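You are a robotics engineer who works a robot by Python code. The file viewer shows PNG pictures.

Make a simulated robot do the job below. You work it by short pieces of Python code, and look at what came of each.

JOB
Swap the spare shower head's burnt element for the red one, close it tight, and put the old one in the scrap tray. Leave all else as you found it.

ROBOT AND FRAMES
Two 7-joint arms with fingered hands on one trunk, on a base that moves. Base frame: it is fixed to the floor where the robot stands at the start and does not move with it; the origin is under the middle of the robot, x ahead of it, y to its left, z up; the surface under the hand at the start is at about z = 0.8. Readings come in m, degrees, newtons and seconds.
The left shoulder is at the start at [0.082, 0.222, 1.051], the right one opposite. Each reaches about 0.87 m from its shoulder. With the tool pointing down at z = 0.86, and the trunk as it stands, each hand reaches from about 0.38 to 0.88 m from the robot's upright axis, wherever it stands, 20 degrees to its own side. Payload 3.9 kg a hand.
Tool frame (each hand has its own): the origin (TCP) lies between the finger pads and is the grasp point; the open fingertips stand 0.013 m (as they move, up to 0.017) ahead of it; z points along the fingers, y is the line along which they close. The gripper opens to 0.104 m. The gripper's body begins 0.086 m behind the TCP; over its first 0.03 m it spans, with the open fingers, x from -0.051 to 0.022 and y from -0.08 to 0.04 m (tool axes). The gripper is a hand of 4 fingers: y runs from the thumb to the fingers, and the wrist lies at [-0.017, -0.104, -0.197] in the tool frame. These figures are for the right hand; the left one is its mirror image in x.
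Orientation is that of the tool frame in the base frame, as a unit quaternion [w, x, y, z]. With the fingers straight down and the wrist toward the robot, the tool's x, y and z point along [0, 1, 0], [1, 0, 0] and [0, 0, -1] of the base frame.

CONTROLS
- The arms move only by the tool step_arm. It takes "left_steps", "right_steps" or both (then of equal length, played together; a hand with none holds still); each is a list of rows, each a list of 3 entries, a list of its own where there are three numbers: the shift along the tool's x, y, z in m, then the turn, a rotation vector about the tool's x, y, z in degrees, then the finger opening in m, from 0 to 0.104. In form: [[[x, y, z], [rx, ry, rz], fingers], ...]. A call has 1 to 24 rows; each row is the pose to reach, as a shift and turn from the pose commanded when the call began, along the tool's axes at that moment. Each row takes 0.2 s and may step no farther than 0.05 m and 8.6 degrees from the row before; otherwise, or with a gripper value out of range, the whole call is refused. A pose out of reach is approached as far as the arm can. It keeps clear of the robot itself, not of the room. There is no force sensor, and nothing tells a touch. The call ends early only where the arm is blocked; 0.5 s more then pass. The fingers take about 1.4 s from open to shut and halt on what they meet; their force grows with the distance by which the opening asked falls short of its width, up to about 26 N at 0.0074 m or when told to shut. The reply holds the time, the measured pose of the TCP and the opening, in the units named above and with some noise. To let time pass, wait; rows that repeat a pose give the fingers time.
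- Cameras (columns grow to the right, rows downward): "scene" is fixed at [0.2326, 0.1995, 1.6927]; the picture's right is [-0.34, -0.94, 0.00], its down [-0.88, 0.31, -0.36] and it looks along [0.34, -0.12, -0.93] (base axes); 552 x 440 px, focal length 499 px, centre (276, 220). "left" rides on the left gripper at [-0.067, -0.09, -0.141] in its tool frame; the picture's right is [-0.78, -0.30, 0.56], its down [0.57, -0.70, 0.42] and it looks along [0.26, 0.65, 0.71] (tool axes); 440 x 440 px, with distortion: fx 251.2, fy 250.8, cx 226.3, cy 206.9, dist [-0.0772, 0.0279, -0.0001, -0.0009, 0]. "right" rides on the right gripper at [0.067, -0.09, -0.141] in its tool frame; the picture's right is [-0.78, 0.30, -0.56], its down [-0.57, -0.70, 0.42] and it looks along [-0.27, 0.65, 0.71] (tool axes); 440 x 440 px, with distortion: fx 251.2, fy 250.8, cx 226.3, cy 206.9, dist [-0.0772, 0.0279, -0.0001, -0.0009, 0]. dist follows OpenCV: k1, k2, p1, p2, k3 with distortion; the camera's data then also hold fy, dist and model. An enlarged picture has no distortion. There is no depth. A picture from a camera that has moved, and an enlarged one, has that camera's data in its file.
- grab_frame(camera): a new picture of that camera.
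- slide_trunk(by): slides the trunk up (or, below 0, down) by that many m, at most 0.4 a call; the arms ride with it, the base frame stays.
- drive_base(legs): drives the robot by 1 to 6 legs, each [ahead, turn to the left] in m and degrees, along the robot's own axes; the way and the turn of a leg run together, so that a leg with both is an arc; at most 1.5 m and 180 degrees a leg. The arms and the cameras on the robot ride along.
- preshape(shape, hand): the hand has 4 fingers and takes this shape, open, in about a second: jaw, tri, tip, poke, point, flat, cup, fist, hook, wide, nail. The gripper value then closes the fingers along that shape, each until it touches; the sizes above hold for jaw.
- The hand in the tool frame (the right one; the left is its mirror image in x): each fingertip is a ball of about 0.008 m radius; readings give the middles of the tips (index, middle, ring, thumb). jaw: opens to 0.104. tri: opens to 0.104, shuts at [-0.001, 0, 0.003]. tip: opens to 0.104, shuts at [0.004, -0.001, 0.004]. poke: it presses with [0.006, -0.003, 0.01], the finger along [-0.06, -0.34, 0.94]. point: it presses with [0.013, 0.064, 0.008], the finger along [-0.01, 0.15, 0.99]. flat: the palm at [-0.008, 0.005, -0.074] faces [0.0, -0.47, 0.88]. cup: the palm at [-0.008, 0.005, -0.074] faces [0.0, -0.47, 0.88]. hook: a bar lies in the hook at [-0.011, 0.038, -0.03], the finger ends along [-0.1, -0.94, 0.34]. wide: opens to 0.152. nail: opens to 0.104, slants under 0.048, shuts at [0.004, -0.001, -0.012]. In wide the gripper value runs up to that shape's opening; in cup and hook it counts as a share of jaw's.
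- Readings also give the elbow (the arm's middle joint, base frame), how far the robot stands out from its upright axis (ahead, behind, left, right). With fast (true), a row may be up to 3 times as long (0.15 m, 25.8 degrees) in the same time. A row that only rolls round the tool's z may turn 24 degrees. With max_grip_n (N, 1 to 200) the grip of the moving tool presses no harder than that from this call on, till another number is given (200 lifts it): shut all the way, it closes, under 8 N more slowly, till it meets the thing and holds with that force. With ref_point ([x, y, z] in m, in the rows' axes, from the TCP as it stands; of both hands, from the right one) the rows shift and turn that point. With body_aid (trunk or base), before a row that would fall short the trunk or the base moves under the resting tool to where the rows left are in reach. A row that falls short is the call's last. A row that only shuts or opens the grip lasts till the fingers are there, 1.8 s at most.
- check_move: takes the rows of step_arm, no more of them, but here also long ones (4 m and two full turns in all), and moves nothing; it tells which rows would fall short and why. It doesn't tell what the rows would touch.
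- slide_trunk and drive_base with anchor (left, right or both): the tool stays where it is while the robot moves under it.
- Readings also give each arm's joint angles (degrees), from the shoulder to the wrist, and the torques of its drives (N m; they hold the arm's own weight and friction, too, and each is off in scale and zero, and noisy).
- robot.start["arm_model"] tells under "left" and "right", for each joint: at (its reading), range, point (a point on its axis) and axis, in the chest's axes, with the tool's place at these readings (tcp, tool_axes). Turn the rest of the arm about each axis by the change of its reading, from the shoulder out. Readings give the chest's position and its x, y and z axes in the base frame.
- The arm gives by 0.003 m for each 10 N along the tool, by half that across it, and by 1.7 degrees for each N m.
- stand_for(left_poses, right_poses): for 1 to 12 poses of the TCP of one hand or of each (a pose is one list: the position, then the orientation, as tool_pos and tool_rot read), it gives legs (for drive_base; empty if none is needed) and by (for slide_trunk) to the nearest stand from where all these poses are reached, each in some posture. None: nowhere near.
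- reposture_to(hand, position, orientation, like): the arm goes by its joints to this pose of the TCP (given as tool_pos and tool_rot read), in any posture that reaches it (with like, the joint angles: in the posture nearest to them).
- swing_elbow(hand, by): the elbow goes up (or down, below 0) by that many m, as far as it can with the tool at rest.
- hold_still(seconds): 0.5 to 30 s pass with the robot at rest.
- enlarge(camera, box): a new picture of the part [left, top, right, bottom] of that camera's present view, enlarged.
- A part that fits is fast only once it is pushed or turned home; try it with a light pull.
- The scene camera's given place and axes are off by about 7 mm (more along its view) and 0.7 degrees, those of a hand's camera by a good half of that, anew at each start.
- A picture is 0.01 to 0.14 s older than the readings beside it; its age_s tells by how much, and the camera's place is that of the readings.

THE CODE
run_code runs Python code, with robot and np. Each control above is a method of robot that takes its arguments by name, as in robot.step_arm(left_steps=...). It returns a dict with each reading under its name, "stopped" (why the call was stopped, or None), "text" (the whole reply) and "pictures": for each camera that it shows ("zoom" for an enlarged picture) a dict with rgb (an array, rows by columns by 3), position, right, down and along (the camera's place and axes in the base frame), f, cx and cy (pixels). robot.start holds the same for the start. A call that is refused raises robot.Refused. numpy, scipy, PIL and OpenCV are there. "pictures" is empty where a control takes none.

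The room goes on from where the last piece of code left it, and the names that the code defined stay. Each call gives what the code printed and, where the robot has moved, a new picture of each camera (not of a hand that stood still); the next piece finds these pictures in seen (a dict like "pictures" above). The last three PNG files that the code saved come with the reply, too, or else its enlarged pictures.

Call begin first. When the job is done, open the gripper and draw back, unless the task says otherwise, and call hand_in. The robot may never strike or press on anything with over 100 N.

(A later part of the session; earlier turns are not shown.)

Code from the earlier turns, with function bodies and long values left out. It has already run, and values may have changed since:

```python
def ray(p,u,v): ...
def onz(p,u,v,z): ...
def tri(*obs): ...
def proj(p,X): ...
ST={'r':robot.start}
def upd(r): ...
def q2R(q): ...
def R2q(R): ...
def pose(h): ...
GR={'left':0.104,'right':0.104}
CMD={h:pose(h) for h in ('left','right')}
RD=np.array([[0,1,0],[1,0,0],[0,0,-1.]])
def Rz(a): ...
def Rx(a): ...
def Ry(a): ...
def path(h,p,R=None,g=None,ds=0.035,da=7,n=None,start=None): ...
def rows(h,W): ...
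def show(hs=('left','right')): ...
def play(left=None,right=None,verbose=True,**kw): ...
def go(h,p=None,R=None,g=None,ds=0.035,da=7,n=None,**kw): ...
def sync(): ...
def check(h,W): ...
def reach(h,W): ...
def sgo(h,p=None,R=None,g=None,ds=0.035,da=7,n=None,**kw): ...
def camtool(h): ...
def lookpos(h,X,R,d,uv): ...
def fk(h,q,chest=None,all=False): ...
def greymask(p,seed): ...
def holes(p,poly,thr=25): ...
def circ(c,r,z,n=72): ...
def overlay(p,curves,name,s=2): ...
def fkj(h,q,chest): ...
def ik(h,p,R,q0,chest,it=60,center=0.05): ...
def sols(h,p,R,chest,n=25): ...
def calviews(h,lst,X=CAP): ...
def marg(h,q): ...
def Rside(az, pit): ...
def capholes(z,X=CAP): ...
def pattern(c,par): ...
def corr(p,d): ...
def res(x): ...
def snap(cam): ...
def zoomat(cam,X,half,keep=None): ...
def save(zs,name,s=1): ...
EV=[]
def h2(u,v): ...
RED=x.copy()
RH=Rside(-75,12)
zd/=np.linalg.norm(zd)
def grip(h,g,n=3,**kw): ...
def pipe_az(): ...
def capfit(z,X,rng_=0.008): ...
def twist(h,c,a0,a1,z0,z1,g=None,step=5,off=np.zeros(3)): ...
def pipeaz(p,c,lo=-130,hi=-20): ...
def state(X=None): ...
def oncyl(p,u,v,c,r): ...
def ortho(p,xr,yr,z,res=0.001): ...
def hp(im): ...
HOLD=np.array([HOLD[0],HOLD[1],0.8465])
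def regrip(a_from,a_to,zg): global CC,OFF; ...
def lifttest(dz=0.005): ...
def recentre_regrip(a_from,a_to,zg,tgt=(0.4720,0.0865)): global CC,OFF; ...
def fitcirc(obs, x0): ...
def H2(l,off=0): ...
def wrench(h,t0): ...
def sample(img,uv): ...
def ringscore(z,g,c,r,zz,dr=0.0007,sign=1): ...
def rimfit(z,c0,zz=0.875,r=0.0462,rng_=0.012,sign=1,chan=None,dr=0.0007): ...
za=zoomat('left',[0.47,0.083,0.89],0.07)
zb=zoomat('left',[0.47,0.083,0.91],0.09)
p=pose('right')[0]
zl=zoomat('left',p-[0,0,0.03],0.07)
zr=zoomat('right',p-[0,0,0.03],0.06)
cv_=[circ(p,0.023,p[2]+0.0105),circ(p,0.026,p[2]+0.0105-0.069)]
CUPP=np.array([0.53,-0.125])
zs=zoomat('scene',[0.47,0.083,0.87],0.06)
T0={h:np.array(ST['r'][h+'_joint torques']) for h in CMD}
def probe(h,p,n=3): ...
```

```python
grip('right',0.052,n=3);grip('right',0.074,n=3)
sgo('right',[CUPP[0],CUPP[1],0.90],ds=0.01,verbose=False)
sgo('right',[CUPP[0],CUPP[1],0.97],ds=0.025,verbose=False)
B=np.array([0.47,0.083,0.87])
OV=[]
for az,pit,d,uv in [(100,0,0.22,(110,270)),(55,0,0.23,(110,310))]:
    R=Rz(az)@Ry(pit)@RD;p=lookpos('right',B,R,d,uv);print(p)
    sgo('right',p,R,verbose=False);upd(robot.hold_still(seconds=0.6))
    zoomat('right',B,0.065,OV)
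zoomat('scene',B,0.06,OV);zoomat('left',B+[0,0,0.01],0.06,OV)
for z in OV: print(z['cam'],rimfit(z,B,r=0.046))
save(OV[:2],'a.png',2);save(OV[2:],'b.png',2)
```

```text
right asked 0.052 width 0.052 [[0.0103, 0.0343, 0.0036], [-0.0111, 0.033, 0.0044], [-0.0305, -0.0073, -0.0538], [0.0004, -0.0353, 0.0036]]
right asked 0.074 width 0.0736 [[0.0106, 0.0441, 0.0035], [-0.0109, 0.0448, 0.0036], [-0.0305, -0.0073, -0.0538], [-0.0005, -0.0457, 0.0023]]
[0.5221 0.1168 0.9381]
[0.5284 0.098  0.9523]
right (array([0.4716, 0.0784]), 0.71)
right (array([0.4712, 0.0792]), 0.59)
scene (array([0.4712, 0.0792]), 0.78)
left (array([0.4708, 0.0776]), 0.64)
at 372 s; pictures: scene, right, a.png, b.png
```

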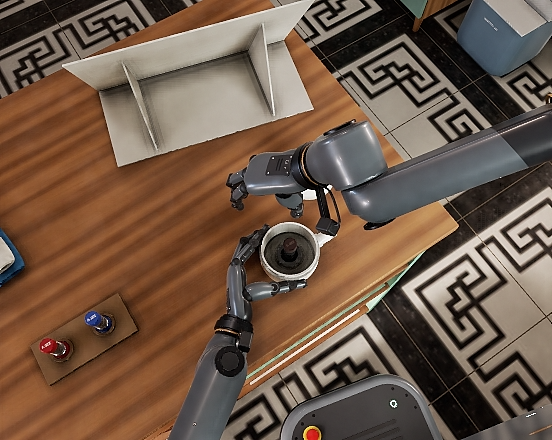

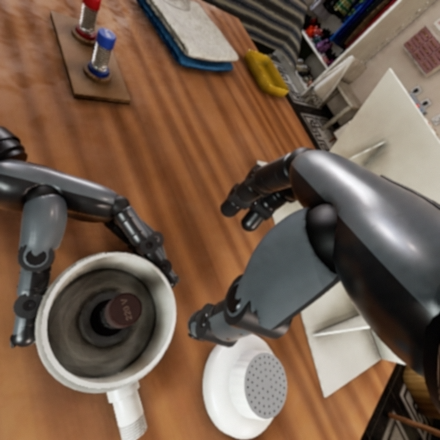

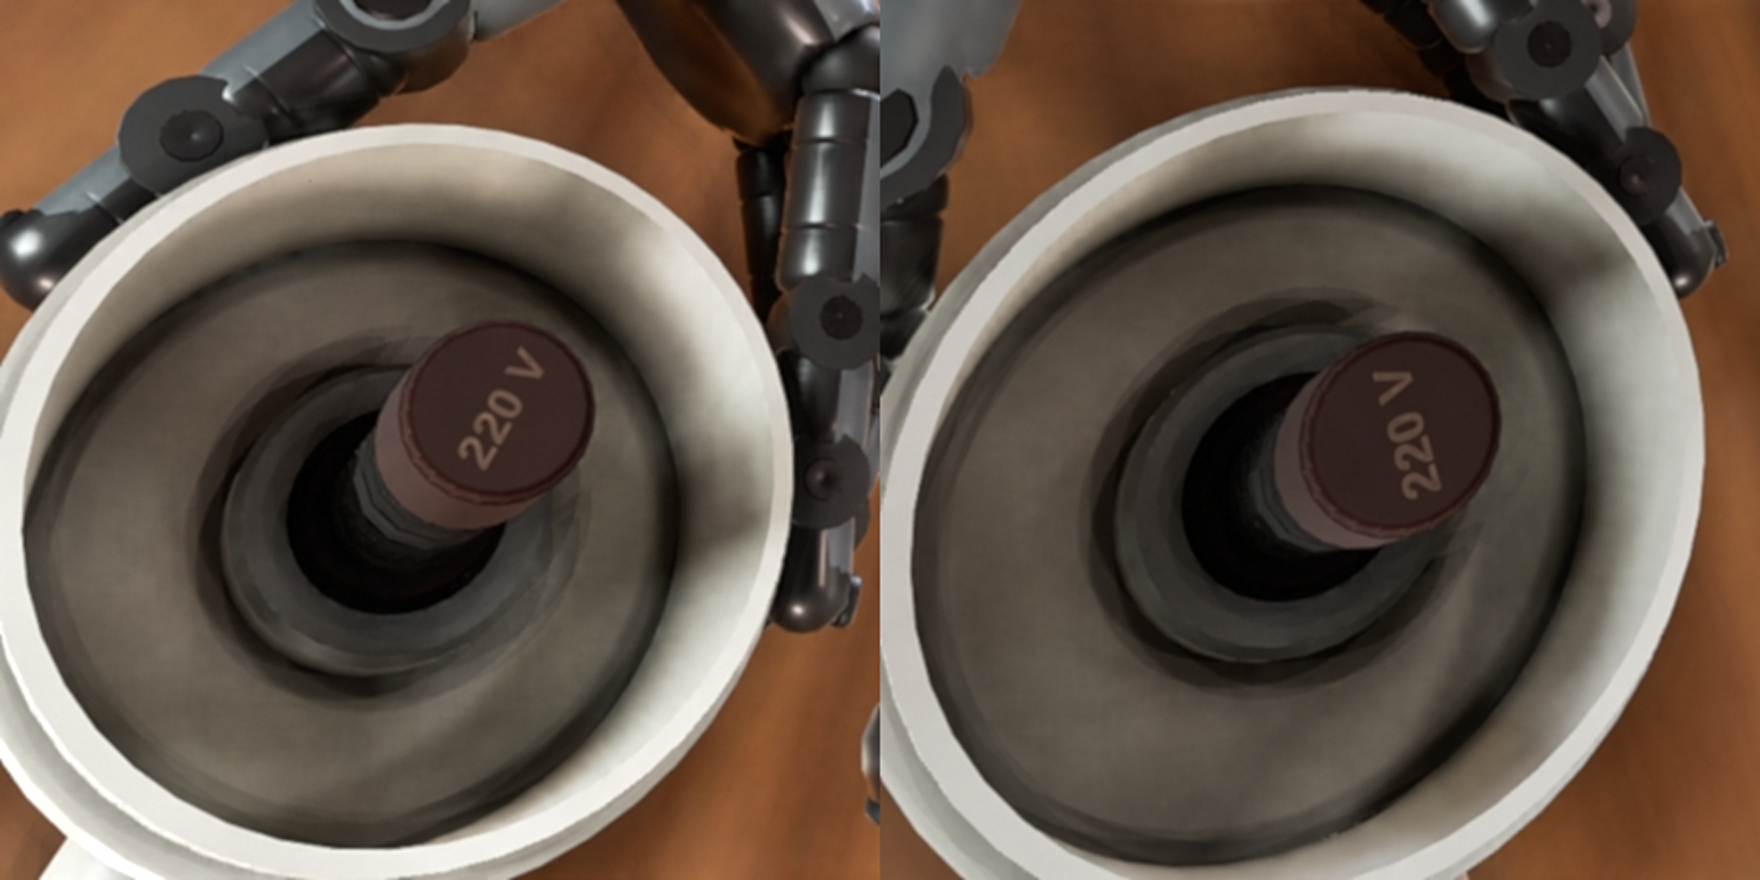

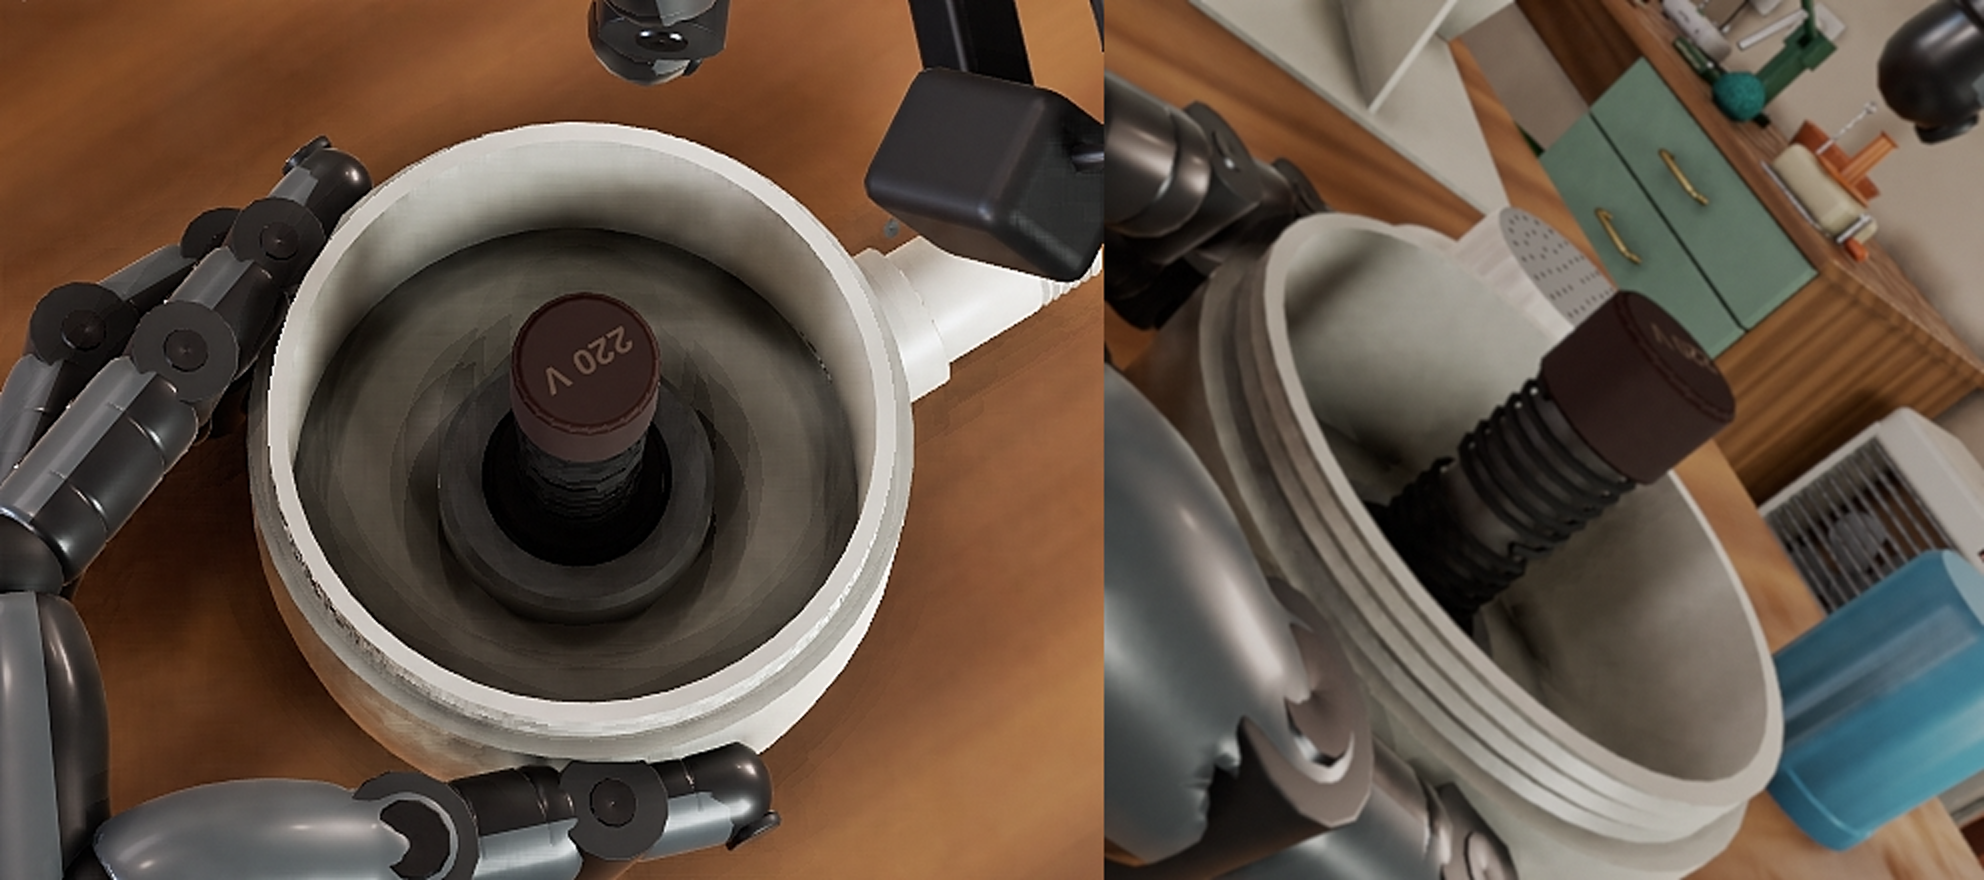

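```python
OLD,e=tri((OV[0],*h2(502,408)),(OV[1],*h2(1405-880,431)),(OV[2],*h2(586,359)),(OV[3],*h2(1681-1104,346)));print(OLD,e)
sock_in=[(OV[0],H2([(287,525),(385,614),(320,585),(470,570),(330,432)])),(OV[1],H2([(1182,505),(1280,601),(1215,572),(1240,405),(1360,570)],880)),(OV[2],H2([(482,470),(577,566),(671,475),(515,540),(645,535)]))]
SK,e=fitcirc(sock_in,np.array([0.471,0.079,0.845,0.015]));print(SK,e)
cv_=[circ(OLD,0.011,OLD[2]-0.001),circ(OLD,0.011,OLD[2]-0.014),circ(SK,SK[3],SK[2]),circ(SK,0.022,SK[2]),circ(SK,0.022,SK[2]-0.01)]
save([overlay(z,cv_,'a.png') for z in (OV[0],OV[3])],'a.png')
# text direction of old and red
def az(a,b): return round(float(np.degrees(np.arctan2(b[1]-a[1],b[0]-a[0]))),1)
print('old text',az(onz(OV[0],*h2(472,460),OLD[2]),onz(OV[0],*h2(535,358),OLD[2])),'pipe',pipeaz(snap('scene'),OLD),pipeaz(OV[0]['full'],OLD))
print('red text',az(onz(EV[0],*h2(371,305),RED[2]),onz(EV[0],*h2(345,422),RED[2])))
```

```text
[0.4713 0.0787 0.902 ] [0.0007, 0.0006, 0.0007, 0.0007]
[0.4715 0.0789 0.8421 0.0151] [0.  0.7 0.3 0.7 0.1 0.8 0.1 0.5 0.2 0.1 0.6 0.1 0.1 0.2 0.5]
old text 101.3 pipe [(-79.1, np.float64(12.5)), (-81.9, np.float64(5.0))] [(-78.1, np.float64(16.0)), (-78.2, np.float64(13.2))]
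red text 105.2
at 372 s; pictures: a.png
```

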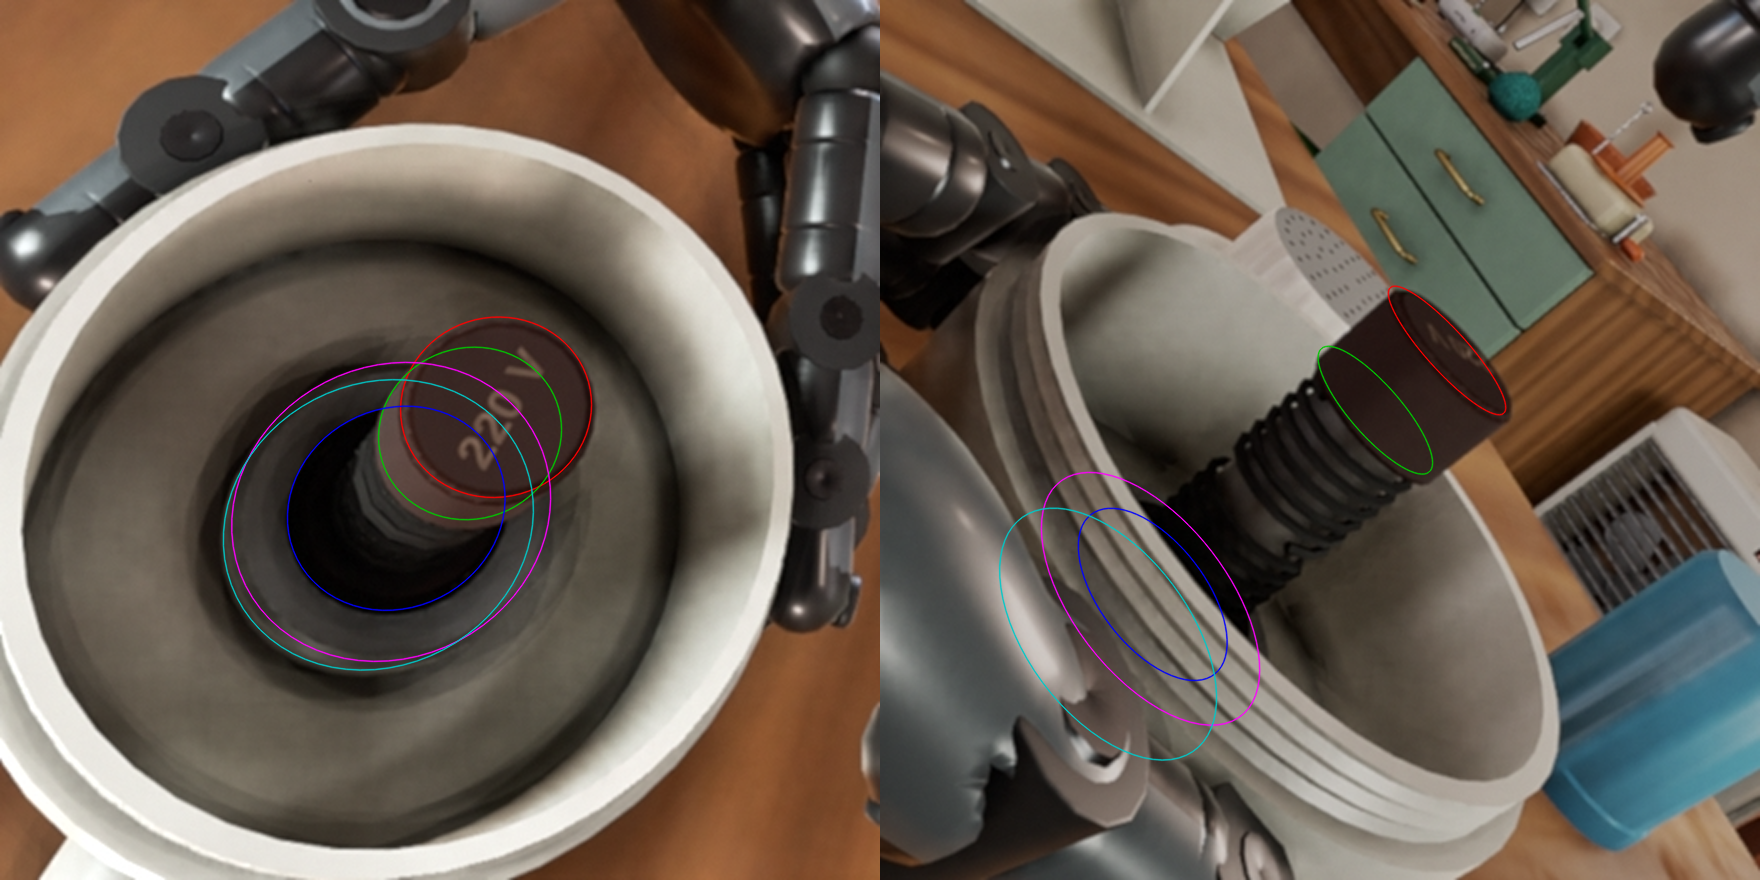

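```python
def rimnow(c0,cams=('scene','right'),verbose=True):
    out=[]
    for cam in cams:
        z=zoomat(cam,[c0[0],c0[1],0.875],0.06);c,s=rimfit(z,c0,r=0.046,rng_=0.008)
        if verbose: print(cam,c,s,end='; ')
        if s>0.35: out.append(c)
    if verbose: print()
    return np.mean(out,0)
sgo('right',[OLD[0],OLD[1],0.945],Rz(90)@RD,g=0.048,verbose=False)
c=rimnow(OLD)
sgo('right',[c[0],c[1],0.8975],ds=0.008)
for g in (0.03,0.02,0.005): grip('right',g)
show()
ims=[zoomat('left',OLD-[0,0,0.015],0.06)]
T0={h:np.array(ST['r'][h+'_joint torques']) for h in CMD}
for z in (0.9015,0.9055):
    probe('right',[c[0],c[1],z],n=4);ims.append(zoomat('left',OLD-[0,0,0.015],0.06))
save(ims,'a.png',1.4)
```

```text
scene [0.4715 0.0787] 0.62; right [0.4713 0.0781] 0.65; 
right pos [0.4722 0.0796 0.8958] err mm [ 0.8  1.2 -1.7] rot err [ 0.2  0.1 -0.1] grip 0.0476 
   q [91.6, 43.5, -100.6, 110.1, 99.4, -26.3, -13.8] tau [17.37, 4.84, 9.23, -0.78, -0.53, 0.62, 0.09] elbow [0.3619, -0.313, 1.2534]
right asked 0.03 width 0.0314 [[0.008, 0.0234, 0.0043], [-0.0113, 0.0227, 0.0039], [-0.0297, -0.0072, -0.0524], [0.0001, -0.0235, 0.0026]]
right asked 0.02 width 0.0202 [[0.0087, 0.0173, 0.0033], [-0.0107, 0.0164, 0.0033], [-0.0298, -0.0055, -0.062], [-0.0002, -0.0182, 0.0028]]
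right asked 0.005 width 0.0164 [[0.008, 0.0131, 0.0027], [-0.011, 0.0127, 0.0037], [-0.0298, -0.0062, -0.0576], [-0.0001, -0.0174, 0.002]]
left pos [0.4688 0.0942 0.8488] err mm [ 0.8 -1.1  2.3] rot err [-0.2 -0.2  0.2] grip 0.0968 
   q [-8.7, 52.7, -32.4, 119.9, 115.5, 3.8, 4.6] tau [5.86, 4.85, 5.07, 6.92, -0.27, 0.13, 0.1] elbow [0.0546, 0.4452, 1.0158]
right pos [0.4722 0.0795 0.896 ] err mm [ 0.8  1.1 -1.5] rot err [ 0.2  0.1 -0.1] grip 0.0164 
   q [91.6, 43.5, -100.6, 110.1, 99.4, -26.3, -13.8] tau [16.71, 4.59, 9.0, -0.93, -0.66, 0.78, 0.07] elbow [0.36, -0.3154, 1.2575]
[0.4714 0.0784 0.9015] err [-0.2 -0.3 -2. ] fk [0.4711 0.0781 0.899 ] W [ 0.38 -0.71  6.4  -0.06  0.3   0.23] w 0.0127
[0.4714 0.0784 0.9055] err [-0.  -0.2 -0.6] fk [0.4704 0.0771 0.9047] W [ 0.3  -0.55  0.48 -0.03  0.19  0.15] w 0.0131
at 382 s; pictures: scene, right, left, a.png
```

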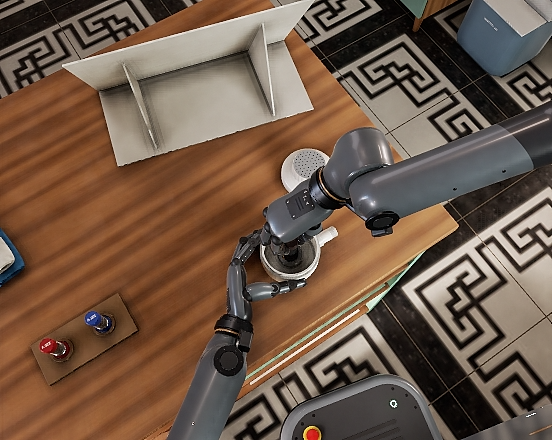

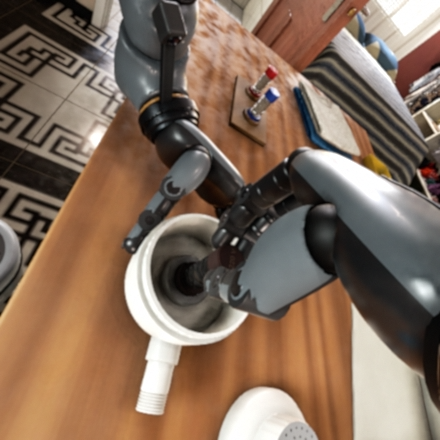

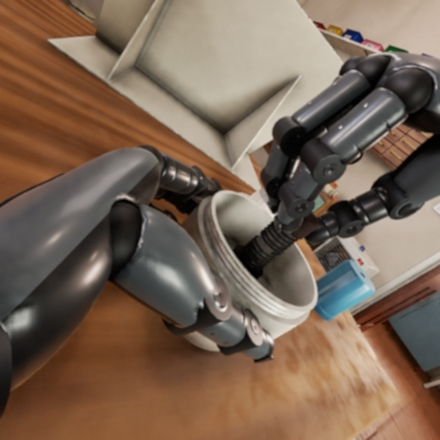

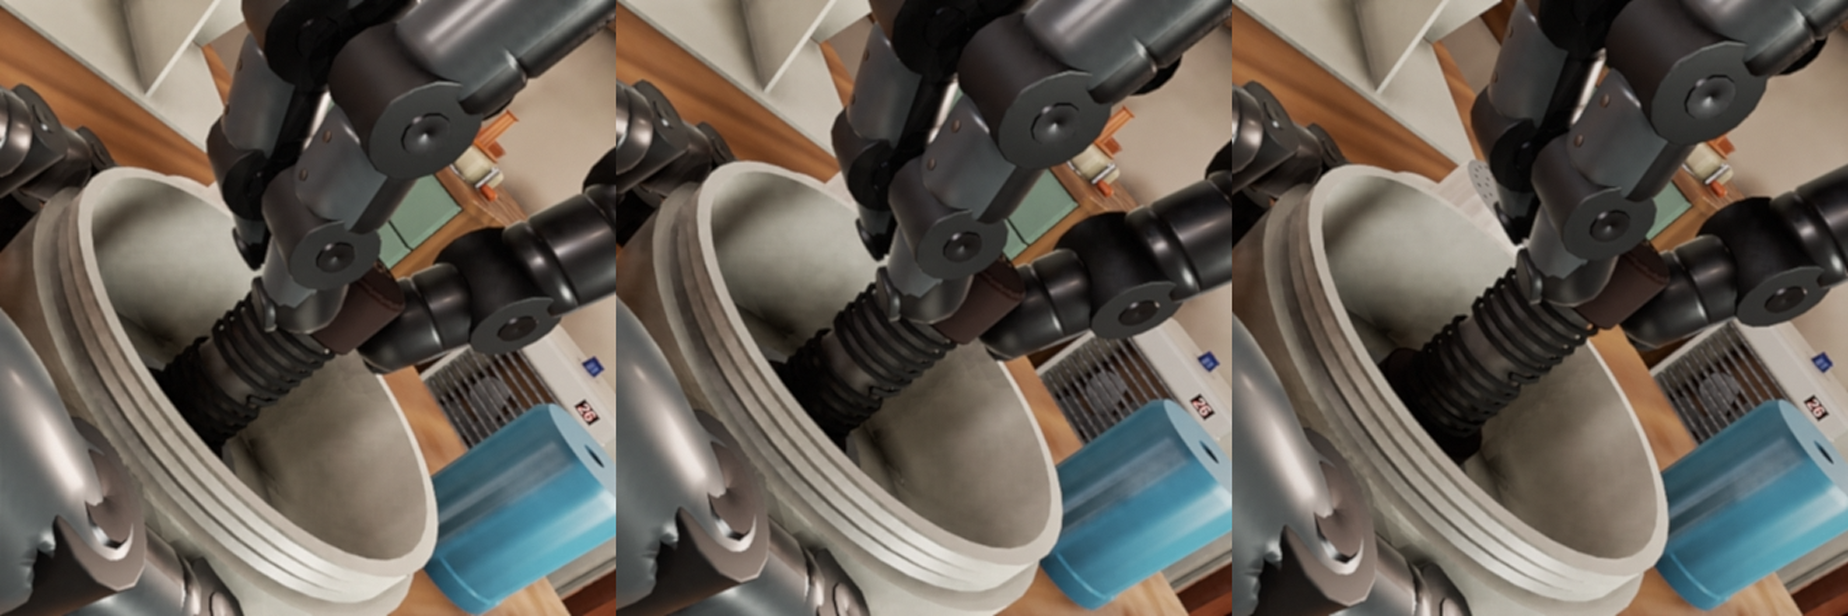

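```python
go('right',[c[0],c[1],0.93],ds=0.006,verbose=False)
go('right',[c[0],c[1],0.985],ds=0.01)
p=pose('right')[0]
zl=zoomat('left',p-[0,0,0.04],0.06);zr=zoomat('right',p-[0,0,0.06],0.06)
cv_=[circ(p,0.011,p[2]+0.005),circ(p,0.0145,p[2]+0.005-0.066)]
save([overlay(z,cv_,'a.png') for z in (zr,zl)],'a.png')
```

```text
right pos [0.4701 0.0778 0.9834] err mm [-1.3 -0.6 -1.6] rot err [ 0.1  0.1 -0.1] grip 0.0133 
   q [97.5, 49.4, -93.1, 114.1, 108.3, -34.7, -14.8] tau [16.32, 4.8, 9.57, -2.18, -0.55, 0.66, 0.03] elbow [0.3513, -0.3303, 1.2961]
at 386 s; pictures: scene, right, left, a.png
```

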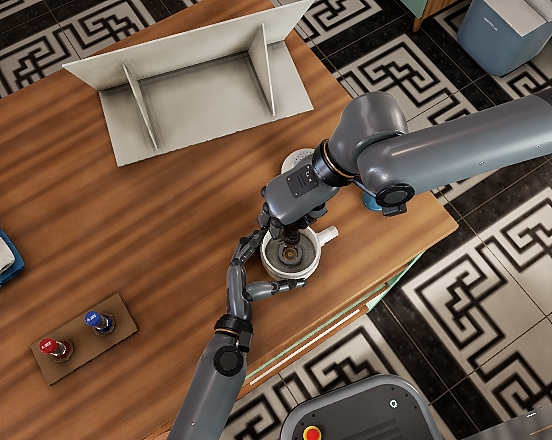

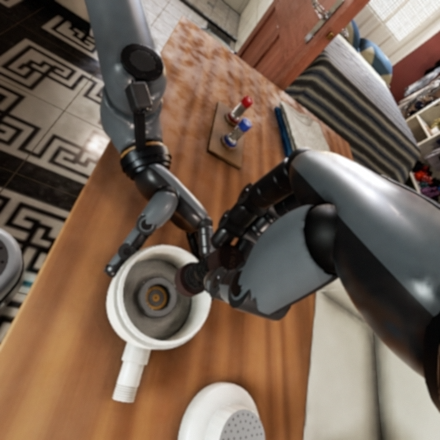

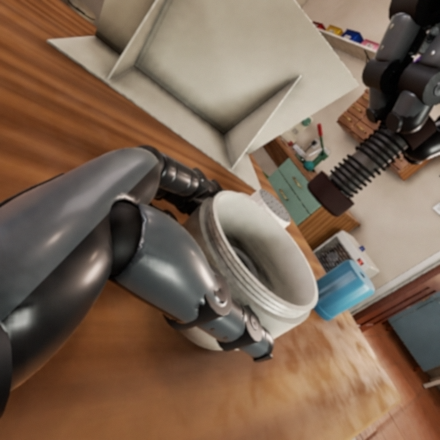

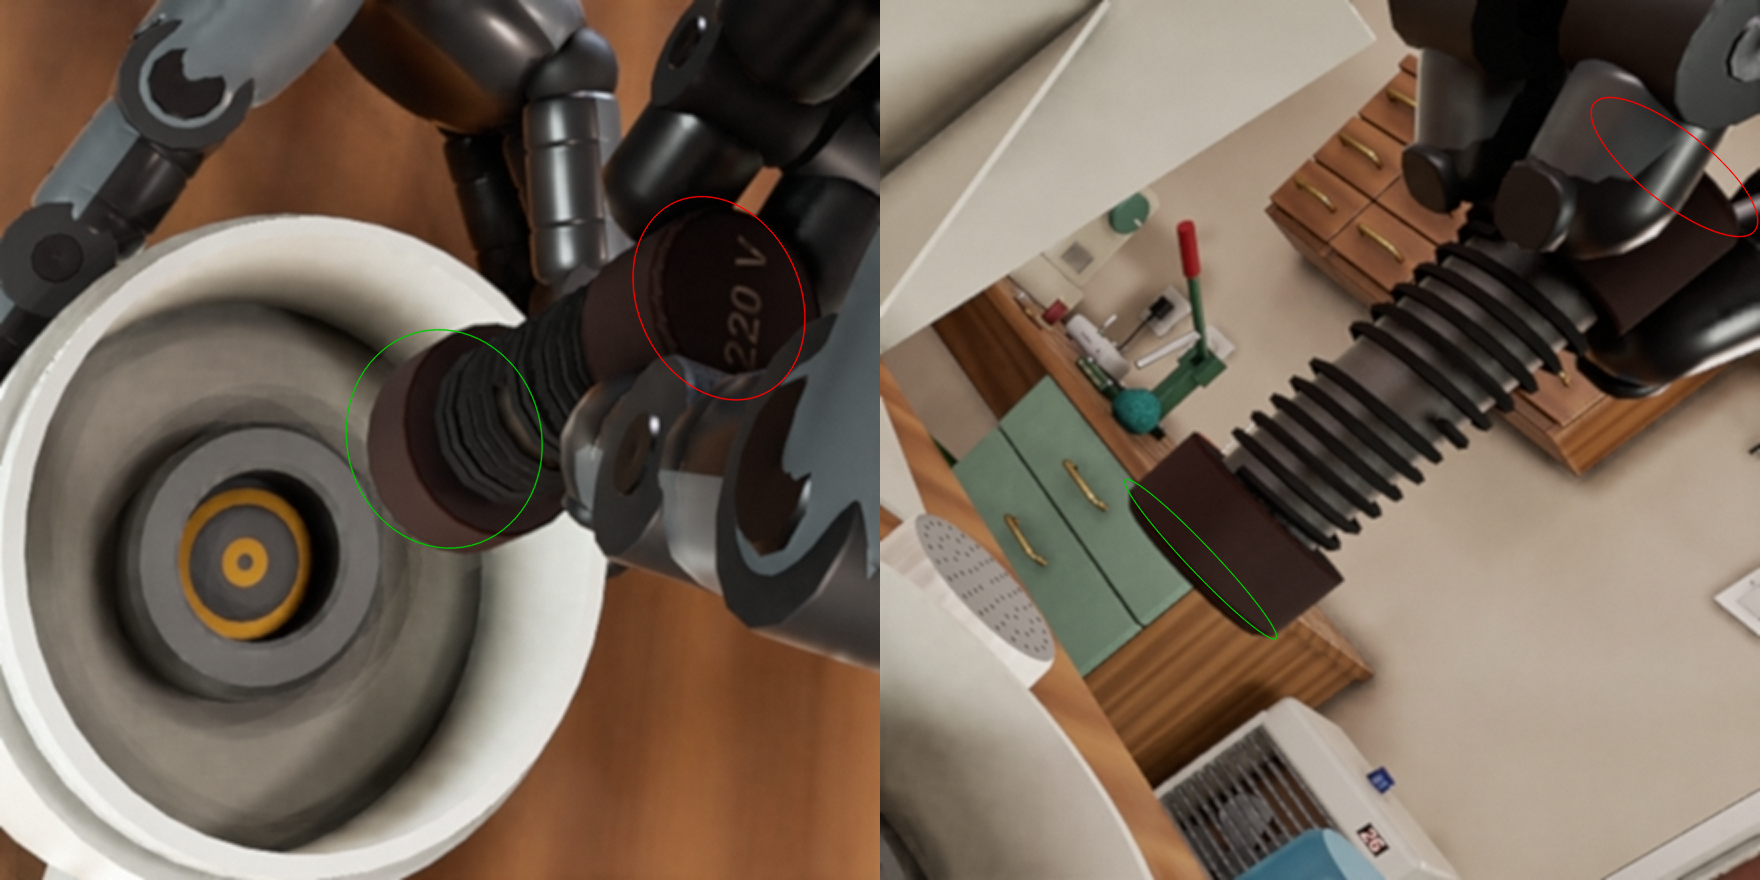

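```python
OLDP=np.array([0.655,0.19])
sgo('right',[OLDP[0],OLDP[1],0.975],Rz(75)@RD,ds=0.02,verbose=False)
sgo('right',[OLDP[0],OLDP[1],0.872],ds=0.012)
T0={h:np.array(ST['r'][h+'_joint torques']) for h in CMD}
for z in (0.866,0.864,0.8625,0.861): probe('right',[OLDP[0],OLDP[1],z])
p=pose('right')[0]
save([zoomat('right',p-[0,0,0.04],0.05),zoomat('scene',p-[0,0,0.04],0.05)],'a.png',2)
```

```text
right hand would fall short: row 9 (row 9: the arm is stretched; short by 0.012 m and 0.0 degrees; the last pose is in reach with the trunk moved by -0.05 m; with body_aid the robot looks for a place from which the rows are in reach)
Traceback (most recent call last):
  File "code63", line 4, in <module>
    sgo('right',[OLDP[0],OLDP[1],0.872],ds=0.012)
    ~~~^^^^^^^^^^^^^^^^^^^^^^^^^^^^^^^^^^^^^^^^^^
  File "code6", line 12, in sgo
    if not reach(h,W): raise RuntimeError('not reachable')
                       ^^^^^^^^^^^^^^^^^^^^^^^^^^^^^^^^^^^
RuntimeError: not reachable
at 388 s; pictures: scene, right
```

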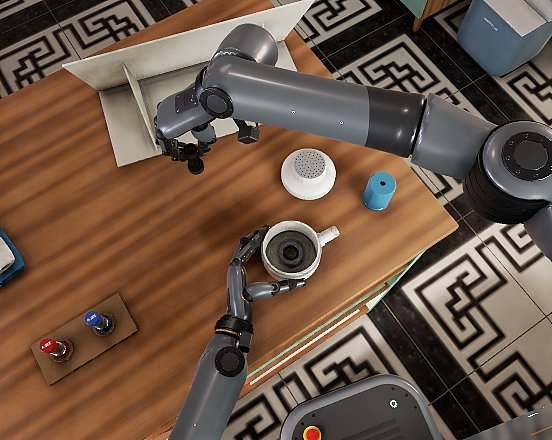

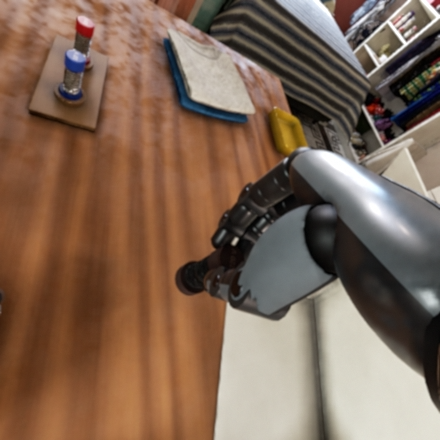

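```python
OLDP=np.array([0.632,0.145])
sgo('right',[OLDP[0],OLDP[1],0.96],Rz(60)@RD,ds=0.02,verbose=False)
sgo('right',[OLDP[0],OLDP[1],0.872],ds=0.012)
T0={h:np.array(ST['r'][h+'_joint torques']) for h in CMD}
for z in (0.866,0.864,0.8625,0.861): probe('right',[OLDP[0],OLDP[1],z])
p=pose('right')[0]
save([zoomat('right',p-[0,0,0.04],0.05),zoomat('left',p-[0,0,0.04],0.06)],'a.png',2)
```

```text
right pos [0.6311 0.1442 0.8707] err mm [-0.9 -0.8 -1.3] rot err [-0.1 -0.1 -0.1] grip 0.0133 
   q [93.1, 17.5, -106.5, 68.9, 100.2, -23.3, 9.3] tau [20.82, 6.15, 7.16, -3.02, -0.8, 0.83, 0.1] elbow [0.3808, -0.1887, 1.2234]
[0.632 0.145 0.866] err [ 0.1 -1.8  0.1] fk [0.6308 0.1425 0.865 ] W [ 0.64  1.12 -0.92 -0.16  0.19  0.09] w 0.0133
[0.632 0.145 0.864] err [-1.2 -1.6 -0.9] fk [0.6304 0.1439 0.8633] W [ 1.68  1.81 -1.66 -0.21  0.38  0.2 ] w 0.0133
[0.632  0.145  0.8625] err [-0.9 -1.4  0.1] fk [0.6316 0.1431 0.8629] W [ 1.05  1.83 -3.45 -0.17  0.23  0.11] w 0.0133
[0.632 0.145 0.861] err [-1.1 -1.2  1.4] fk [0.6331 0.143  0.8631] W [ 1.27  2.6  -5.78 -0.18  0.24  0.09] w 0.0133
at 396 s; pictures: scene, right, left, a.png
```

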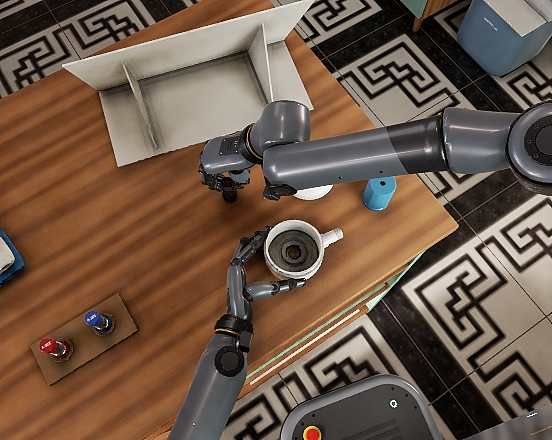

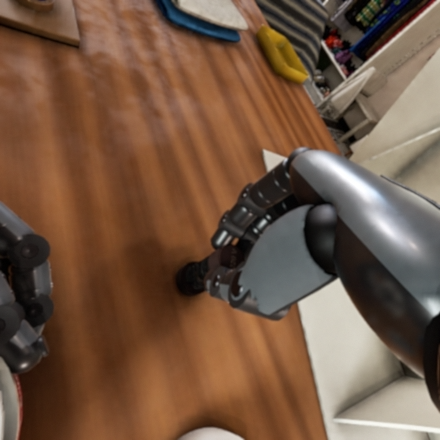

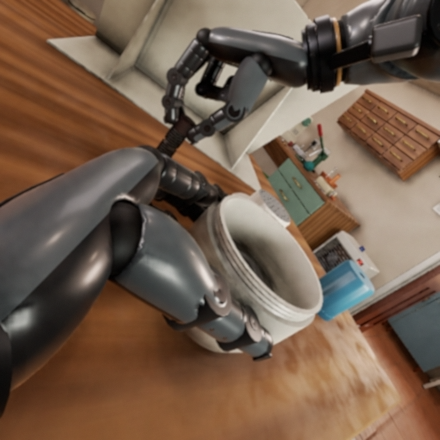

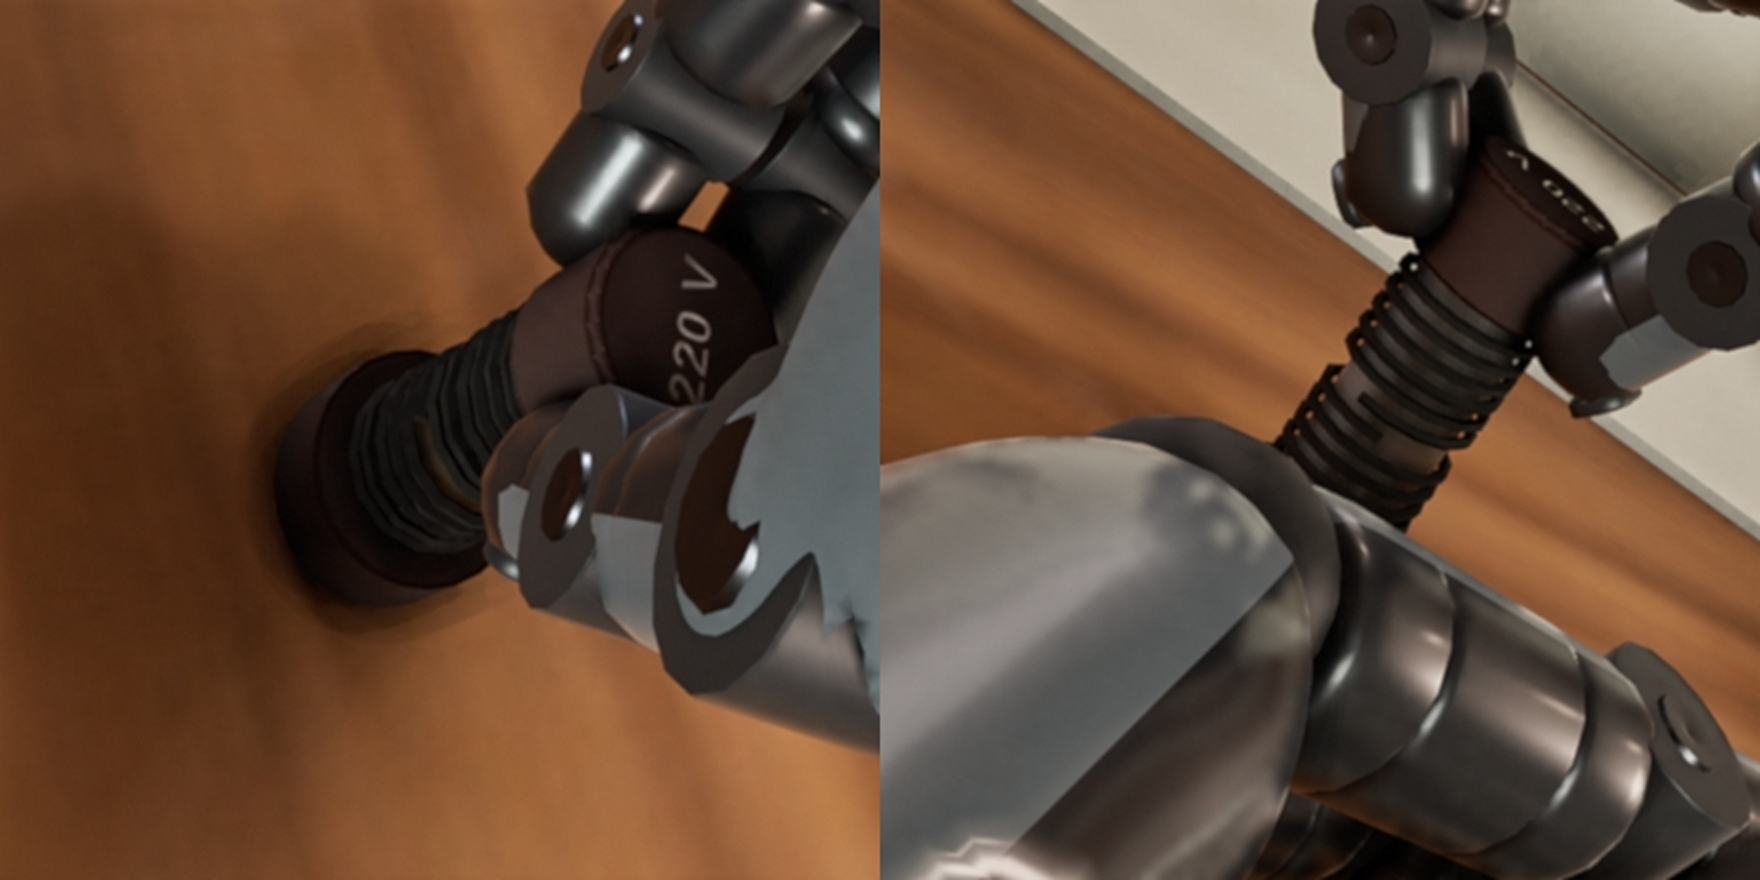

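```python
grip('left',0.15,n=6)
go('right',[OLDP[0],OLDP[1],0.8625],n=2,verbose=False)
grip('right',0.022,n=3);grip('right',0.03,n=3);grip('right',0.05,n=3)
sgo('right',[OLDP[0],OLDP[1],0.90],ds=0.008,verbose=False)
sgo('right',[OLDP[0],OLDP[1],0.98],ds=0.025,verbose=False)
sgo('right',[0.52,-0.08,1.02],Rz(80)@RD,verbose=False)
BC=rimnow([0.472,0.073])
sgo('left',HOLD-0.10*zd+[0,0,0.01],RH,ds=0.015,verbose=False)
sgo('left',HOLD-0.10*zd+[0,0,0.17],RH,ds=0.03)
BC=rimnow(BC)
```

```text
left asked 0.15 width 0.1492 [[-0.0152, 0.0821, -0.0135], [0.0112, 0.0828, -0.0114], [0.0367, 0.0832, -0.0161], [0.0001, -0.0833, -0.0138]]
right asked 0.022 width 0.0229 [[0.0084, 0.018, 0.0037], [-0.0112, 0.0187, 0.0028], [-0.0303, -0.0065, -0.0549], [-0.0005, -0.0199, 0.0026]]
right asked 0.03 width 0.0301 [[0.0091, 0.0234, 0.0042], [-0.0113, 0.0219, 0.0024], [-0.0298, -0.0066, -0.054], [0.0, -0.0238, 0.0031]]
right asked 0.05 width 0.0481 [[0.01, 0.0332, 0.0042], [-0.0106, 0.0324, 0.0036], [-0.0298, -0.0066, -0.054], [-0.0006, -0.0334, 0.0029]]
scene [0.4714 0.07  ] 0.62; right [0.4716 0.0702] 0.5; 
left pos [0.4425 0.1908 1.0176] err mm [ 0.3 -1.1  1.1] rot err [-0.2 -0.   0.3] grip 0.1492 
   q [-38.2, 77.1, 12.1, 141.6, 124.9, -0.4, 24.2] tau [3.31, 5.71, 6.61, 3.15, -0.66, 0.36, -0.02] elbow [-0.0072, 0.5007, 1.1628]
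scene [0.4713 0.0701] 0.63; right [0.4725 0.0685] 0.5;
at 412 s; pictures: scene, right, left, 730_zoom.png, 736_zoom.png, 738_zoom.png
```

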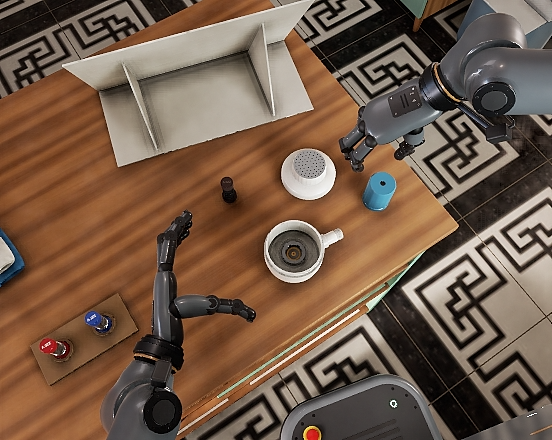

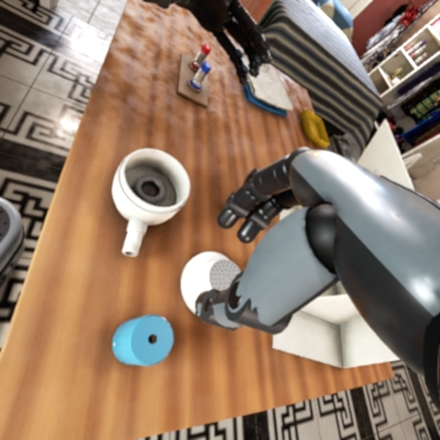

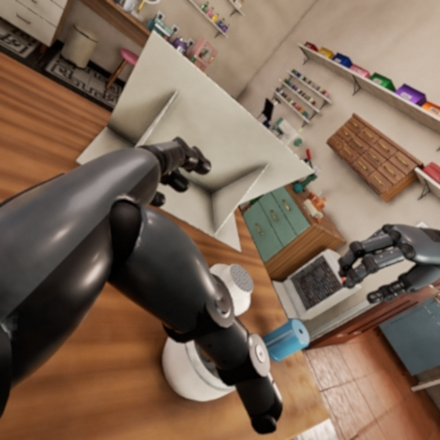

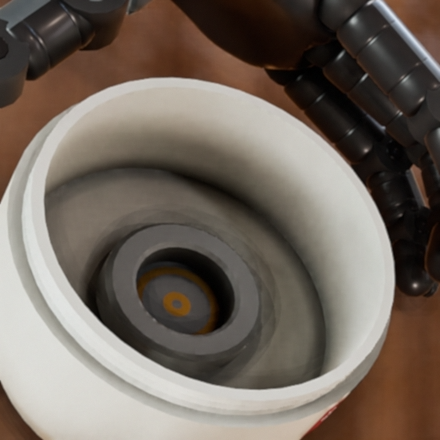

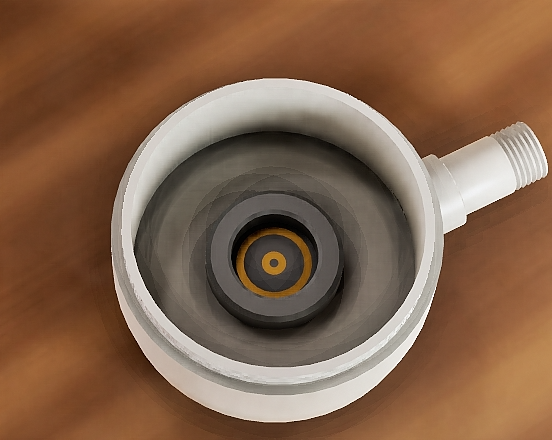

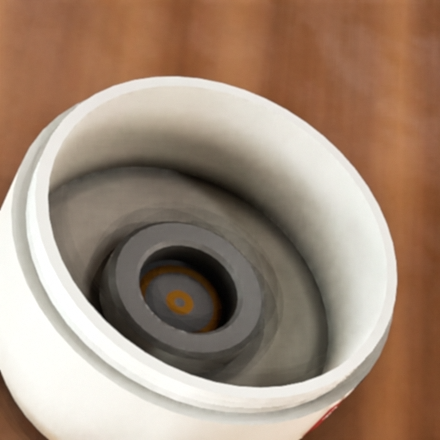

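```python
sgo('left',[0.48,0.27,1.08],RH,g=0.10,verbose=False)
upd(robot.preshape(shape='tri',hand='left'));GR['left']=0.104
ch=np.array(ST['r']['chest position'])
pt=np.array([0.47,0.40,1.06]);Rt=Rz(-20)@RD
q,e,P=ik('left',pt,Rt,[4,64,23,125,89,-90,-8],ch);print(q,e,P[3])
upd(robot.reposture_to(hand='left',position=pt.tolist(),orientation=R2q(Rt),like=q.tolist()));CMD['left']=(pt,Rt);show(['left'])
sgo('left',[RED[0],RED[1],0.95],Rz(0)@RD,g=0.048)
upd(robot.hold_still(seconds=0.6))
RV=[];zoomat('left',RED-[0,0,0.025],0.05,RV);zoomat('right',RED-[0,0,0.0],0.08,RV)
cv_=[circ(RED,0.011,RED[2]-0.001),circ(RED,0.011,RED[2]-0.014),circ(RED,0.0145,RED[2]-0.057)]
save([overlay(z,cv_,'a.png') for z in RV],'a.png')
```

```text
[-10.9783  69.0774  28.3456 126.5308  79.9519 -78.4861   4.266 ] 3.759634673260782e-16 [0.0595 0.4972 1.1111]
left pos [0.4712 0.4006 1.0597] err mm [ 1.2  0.6 -0.3] rot err [ 0.1 -0.1  0. ] grip 0.0956 
   q [-10.7, 68.4, 27.9, 126.7, 79.3, -78.8, 4.3] tau [5.8, 10.08, 7.81, 2.09, -0.93, 0.7, 0.18] elbow [0.0609, 0.4992, 1.1072]
left pos [0.4502 0.5021 0.9481] err mm [-0.4 -2.6 -1.9] rot err [-0.2  0.1 -0.2] grip 0.0462 
   q [-22.4, 57.5, 25.7, 119.5, 60.9, -67.8, 6.8] tau [4.04, 10.67, 7.99, 4.45, -1.02, 0.54, 0.2] elbow [0.0061, 0.4732, 1.0678]
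at 419 s; pictures: scene, left, a.png
```

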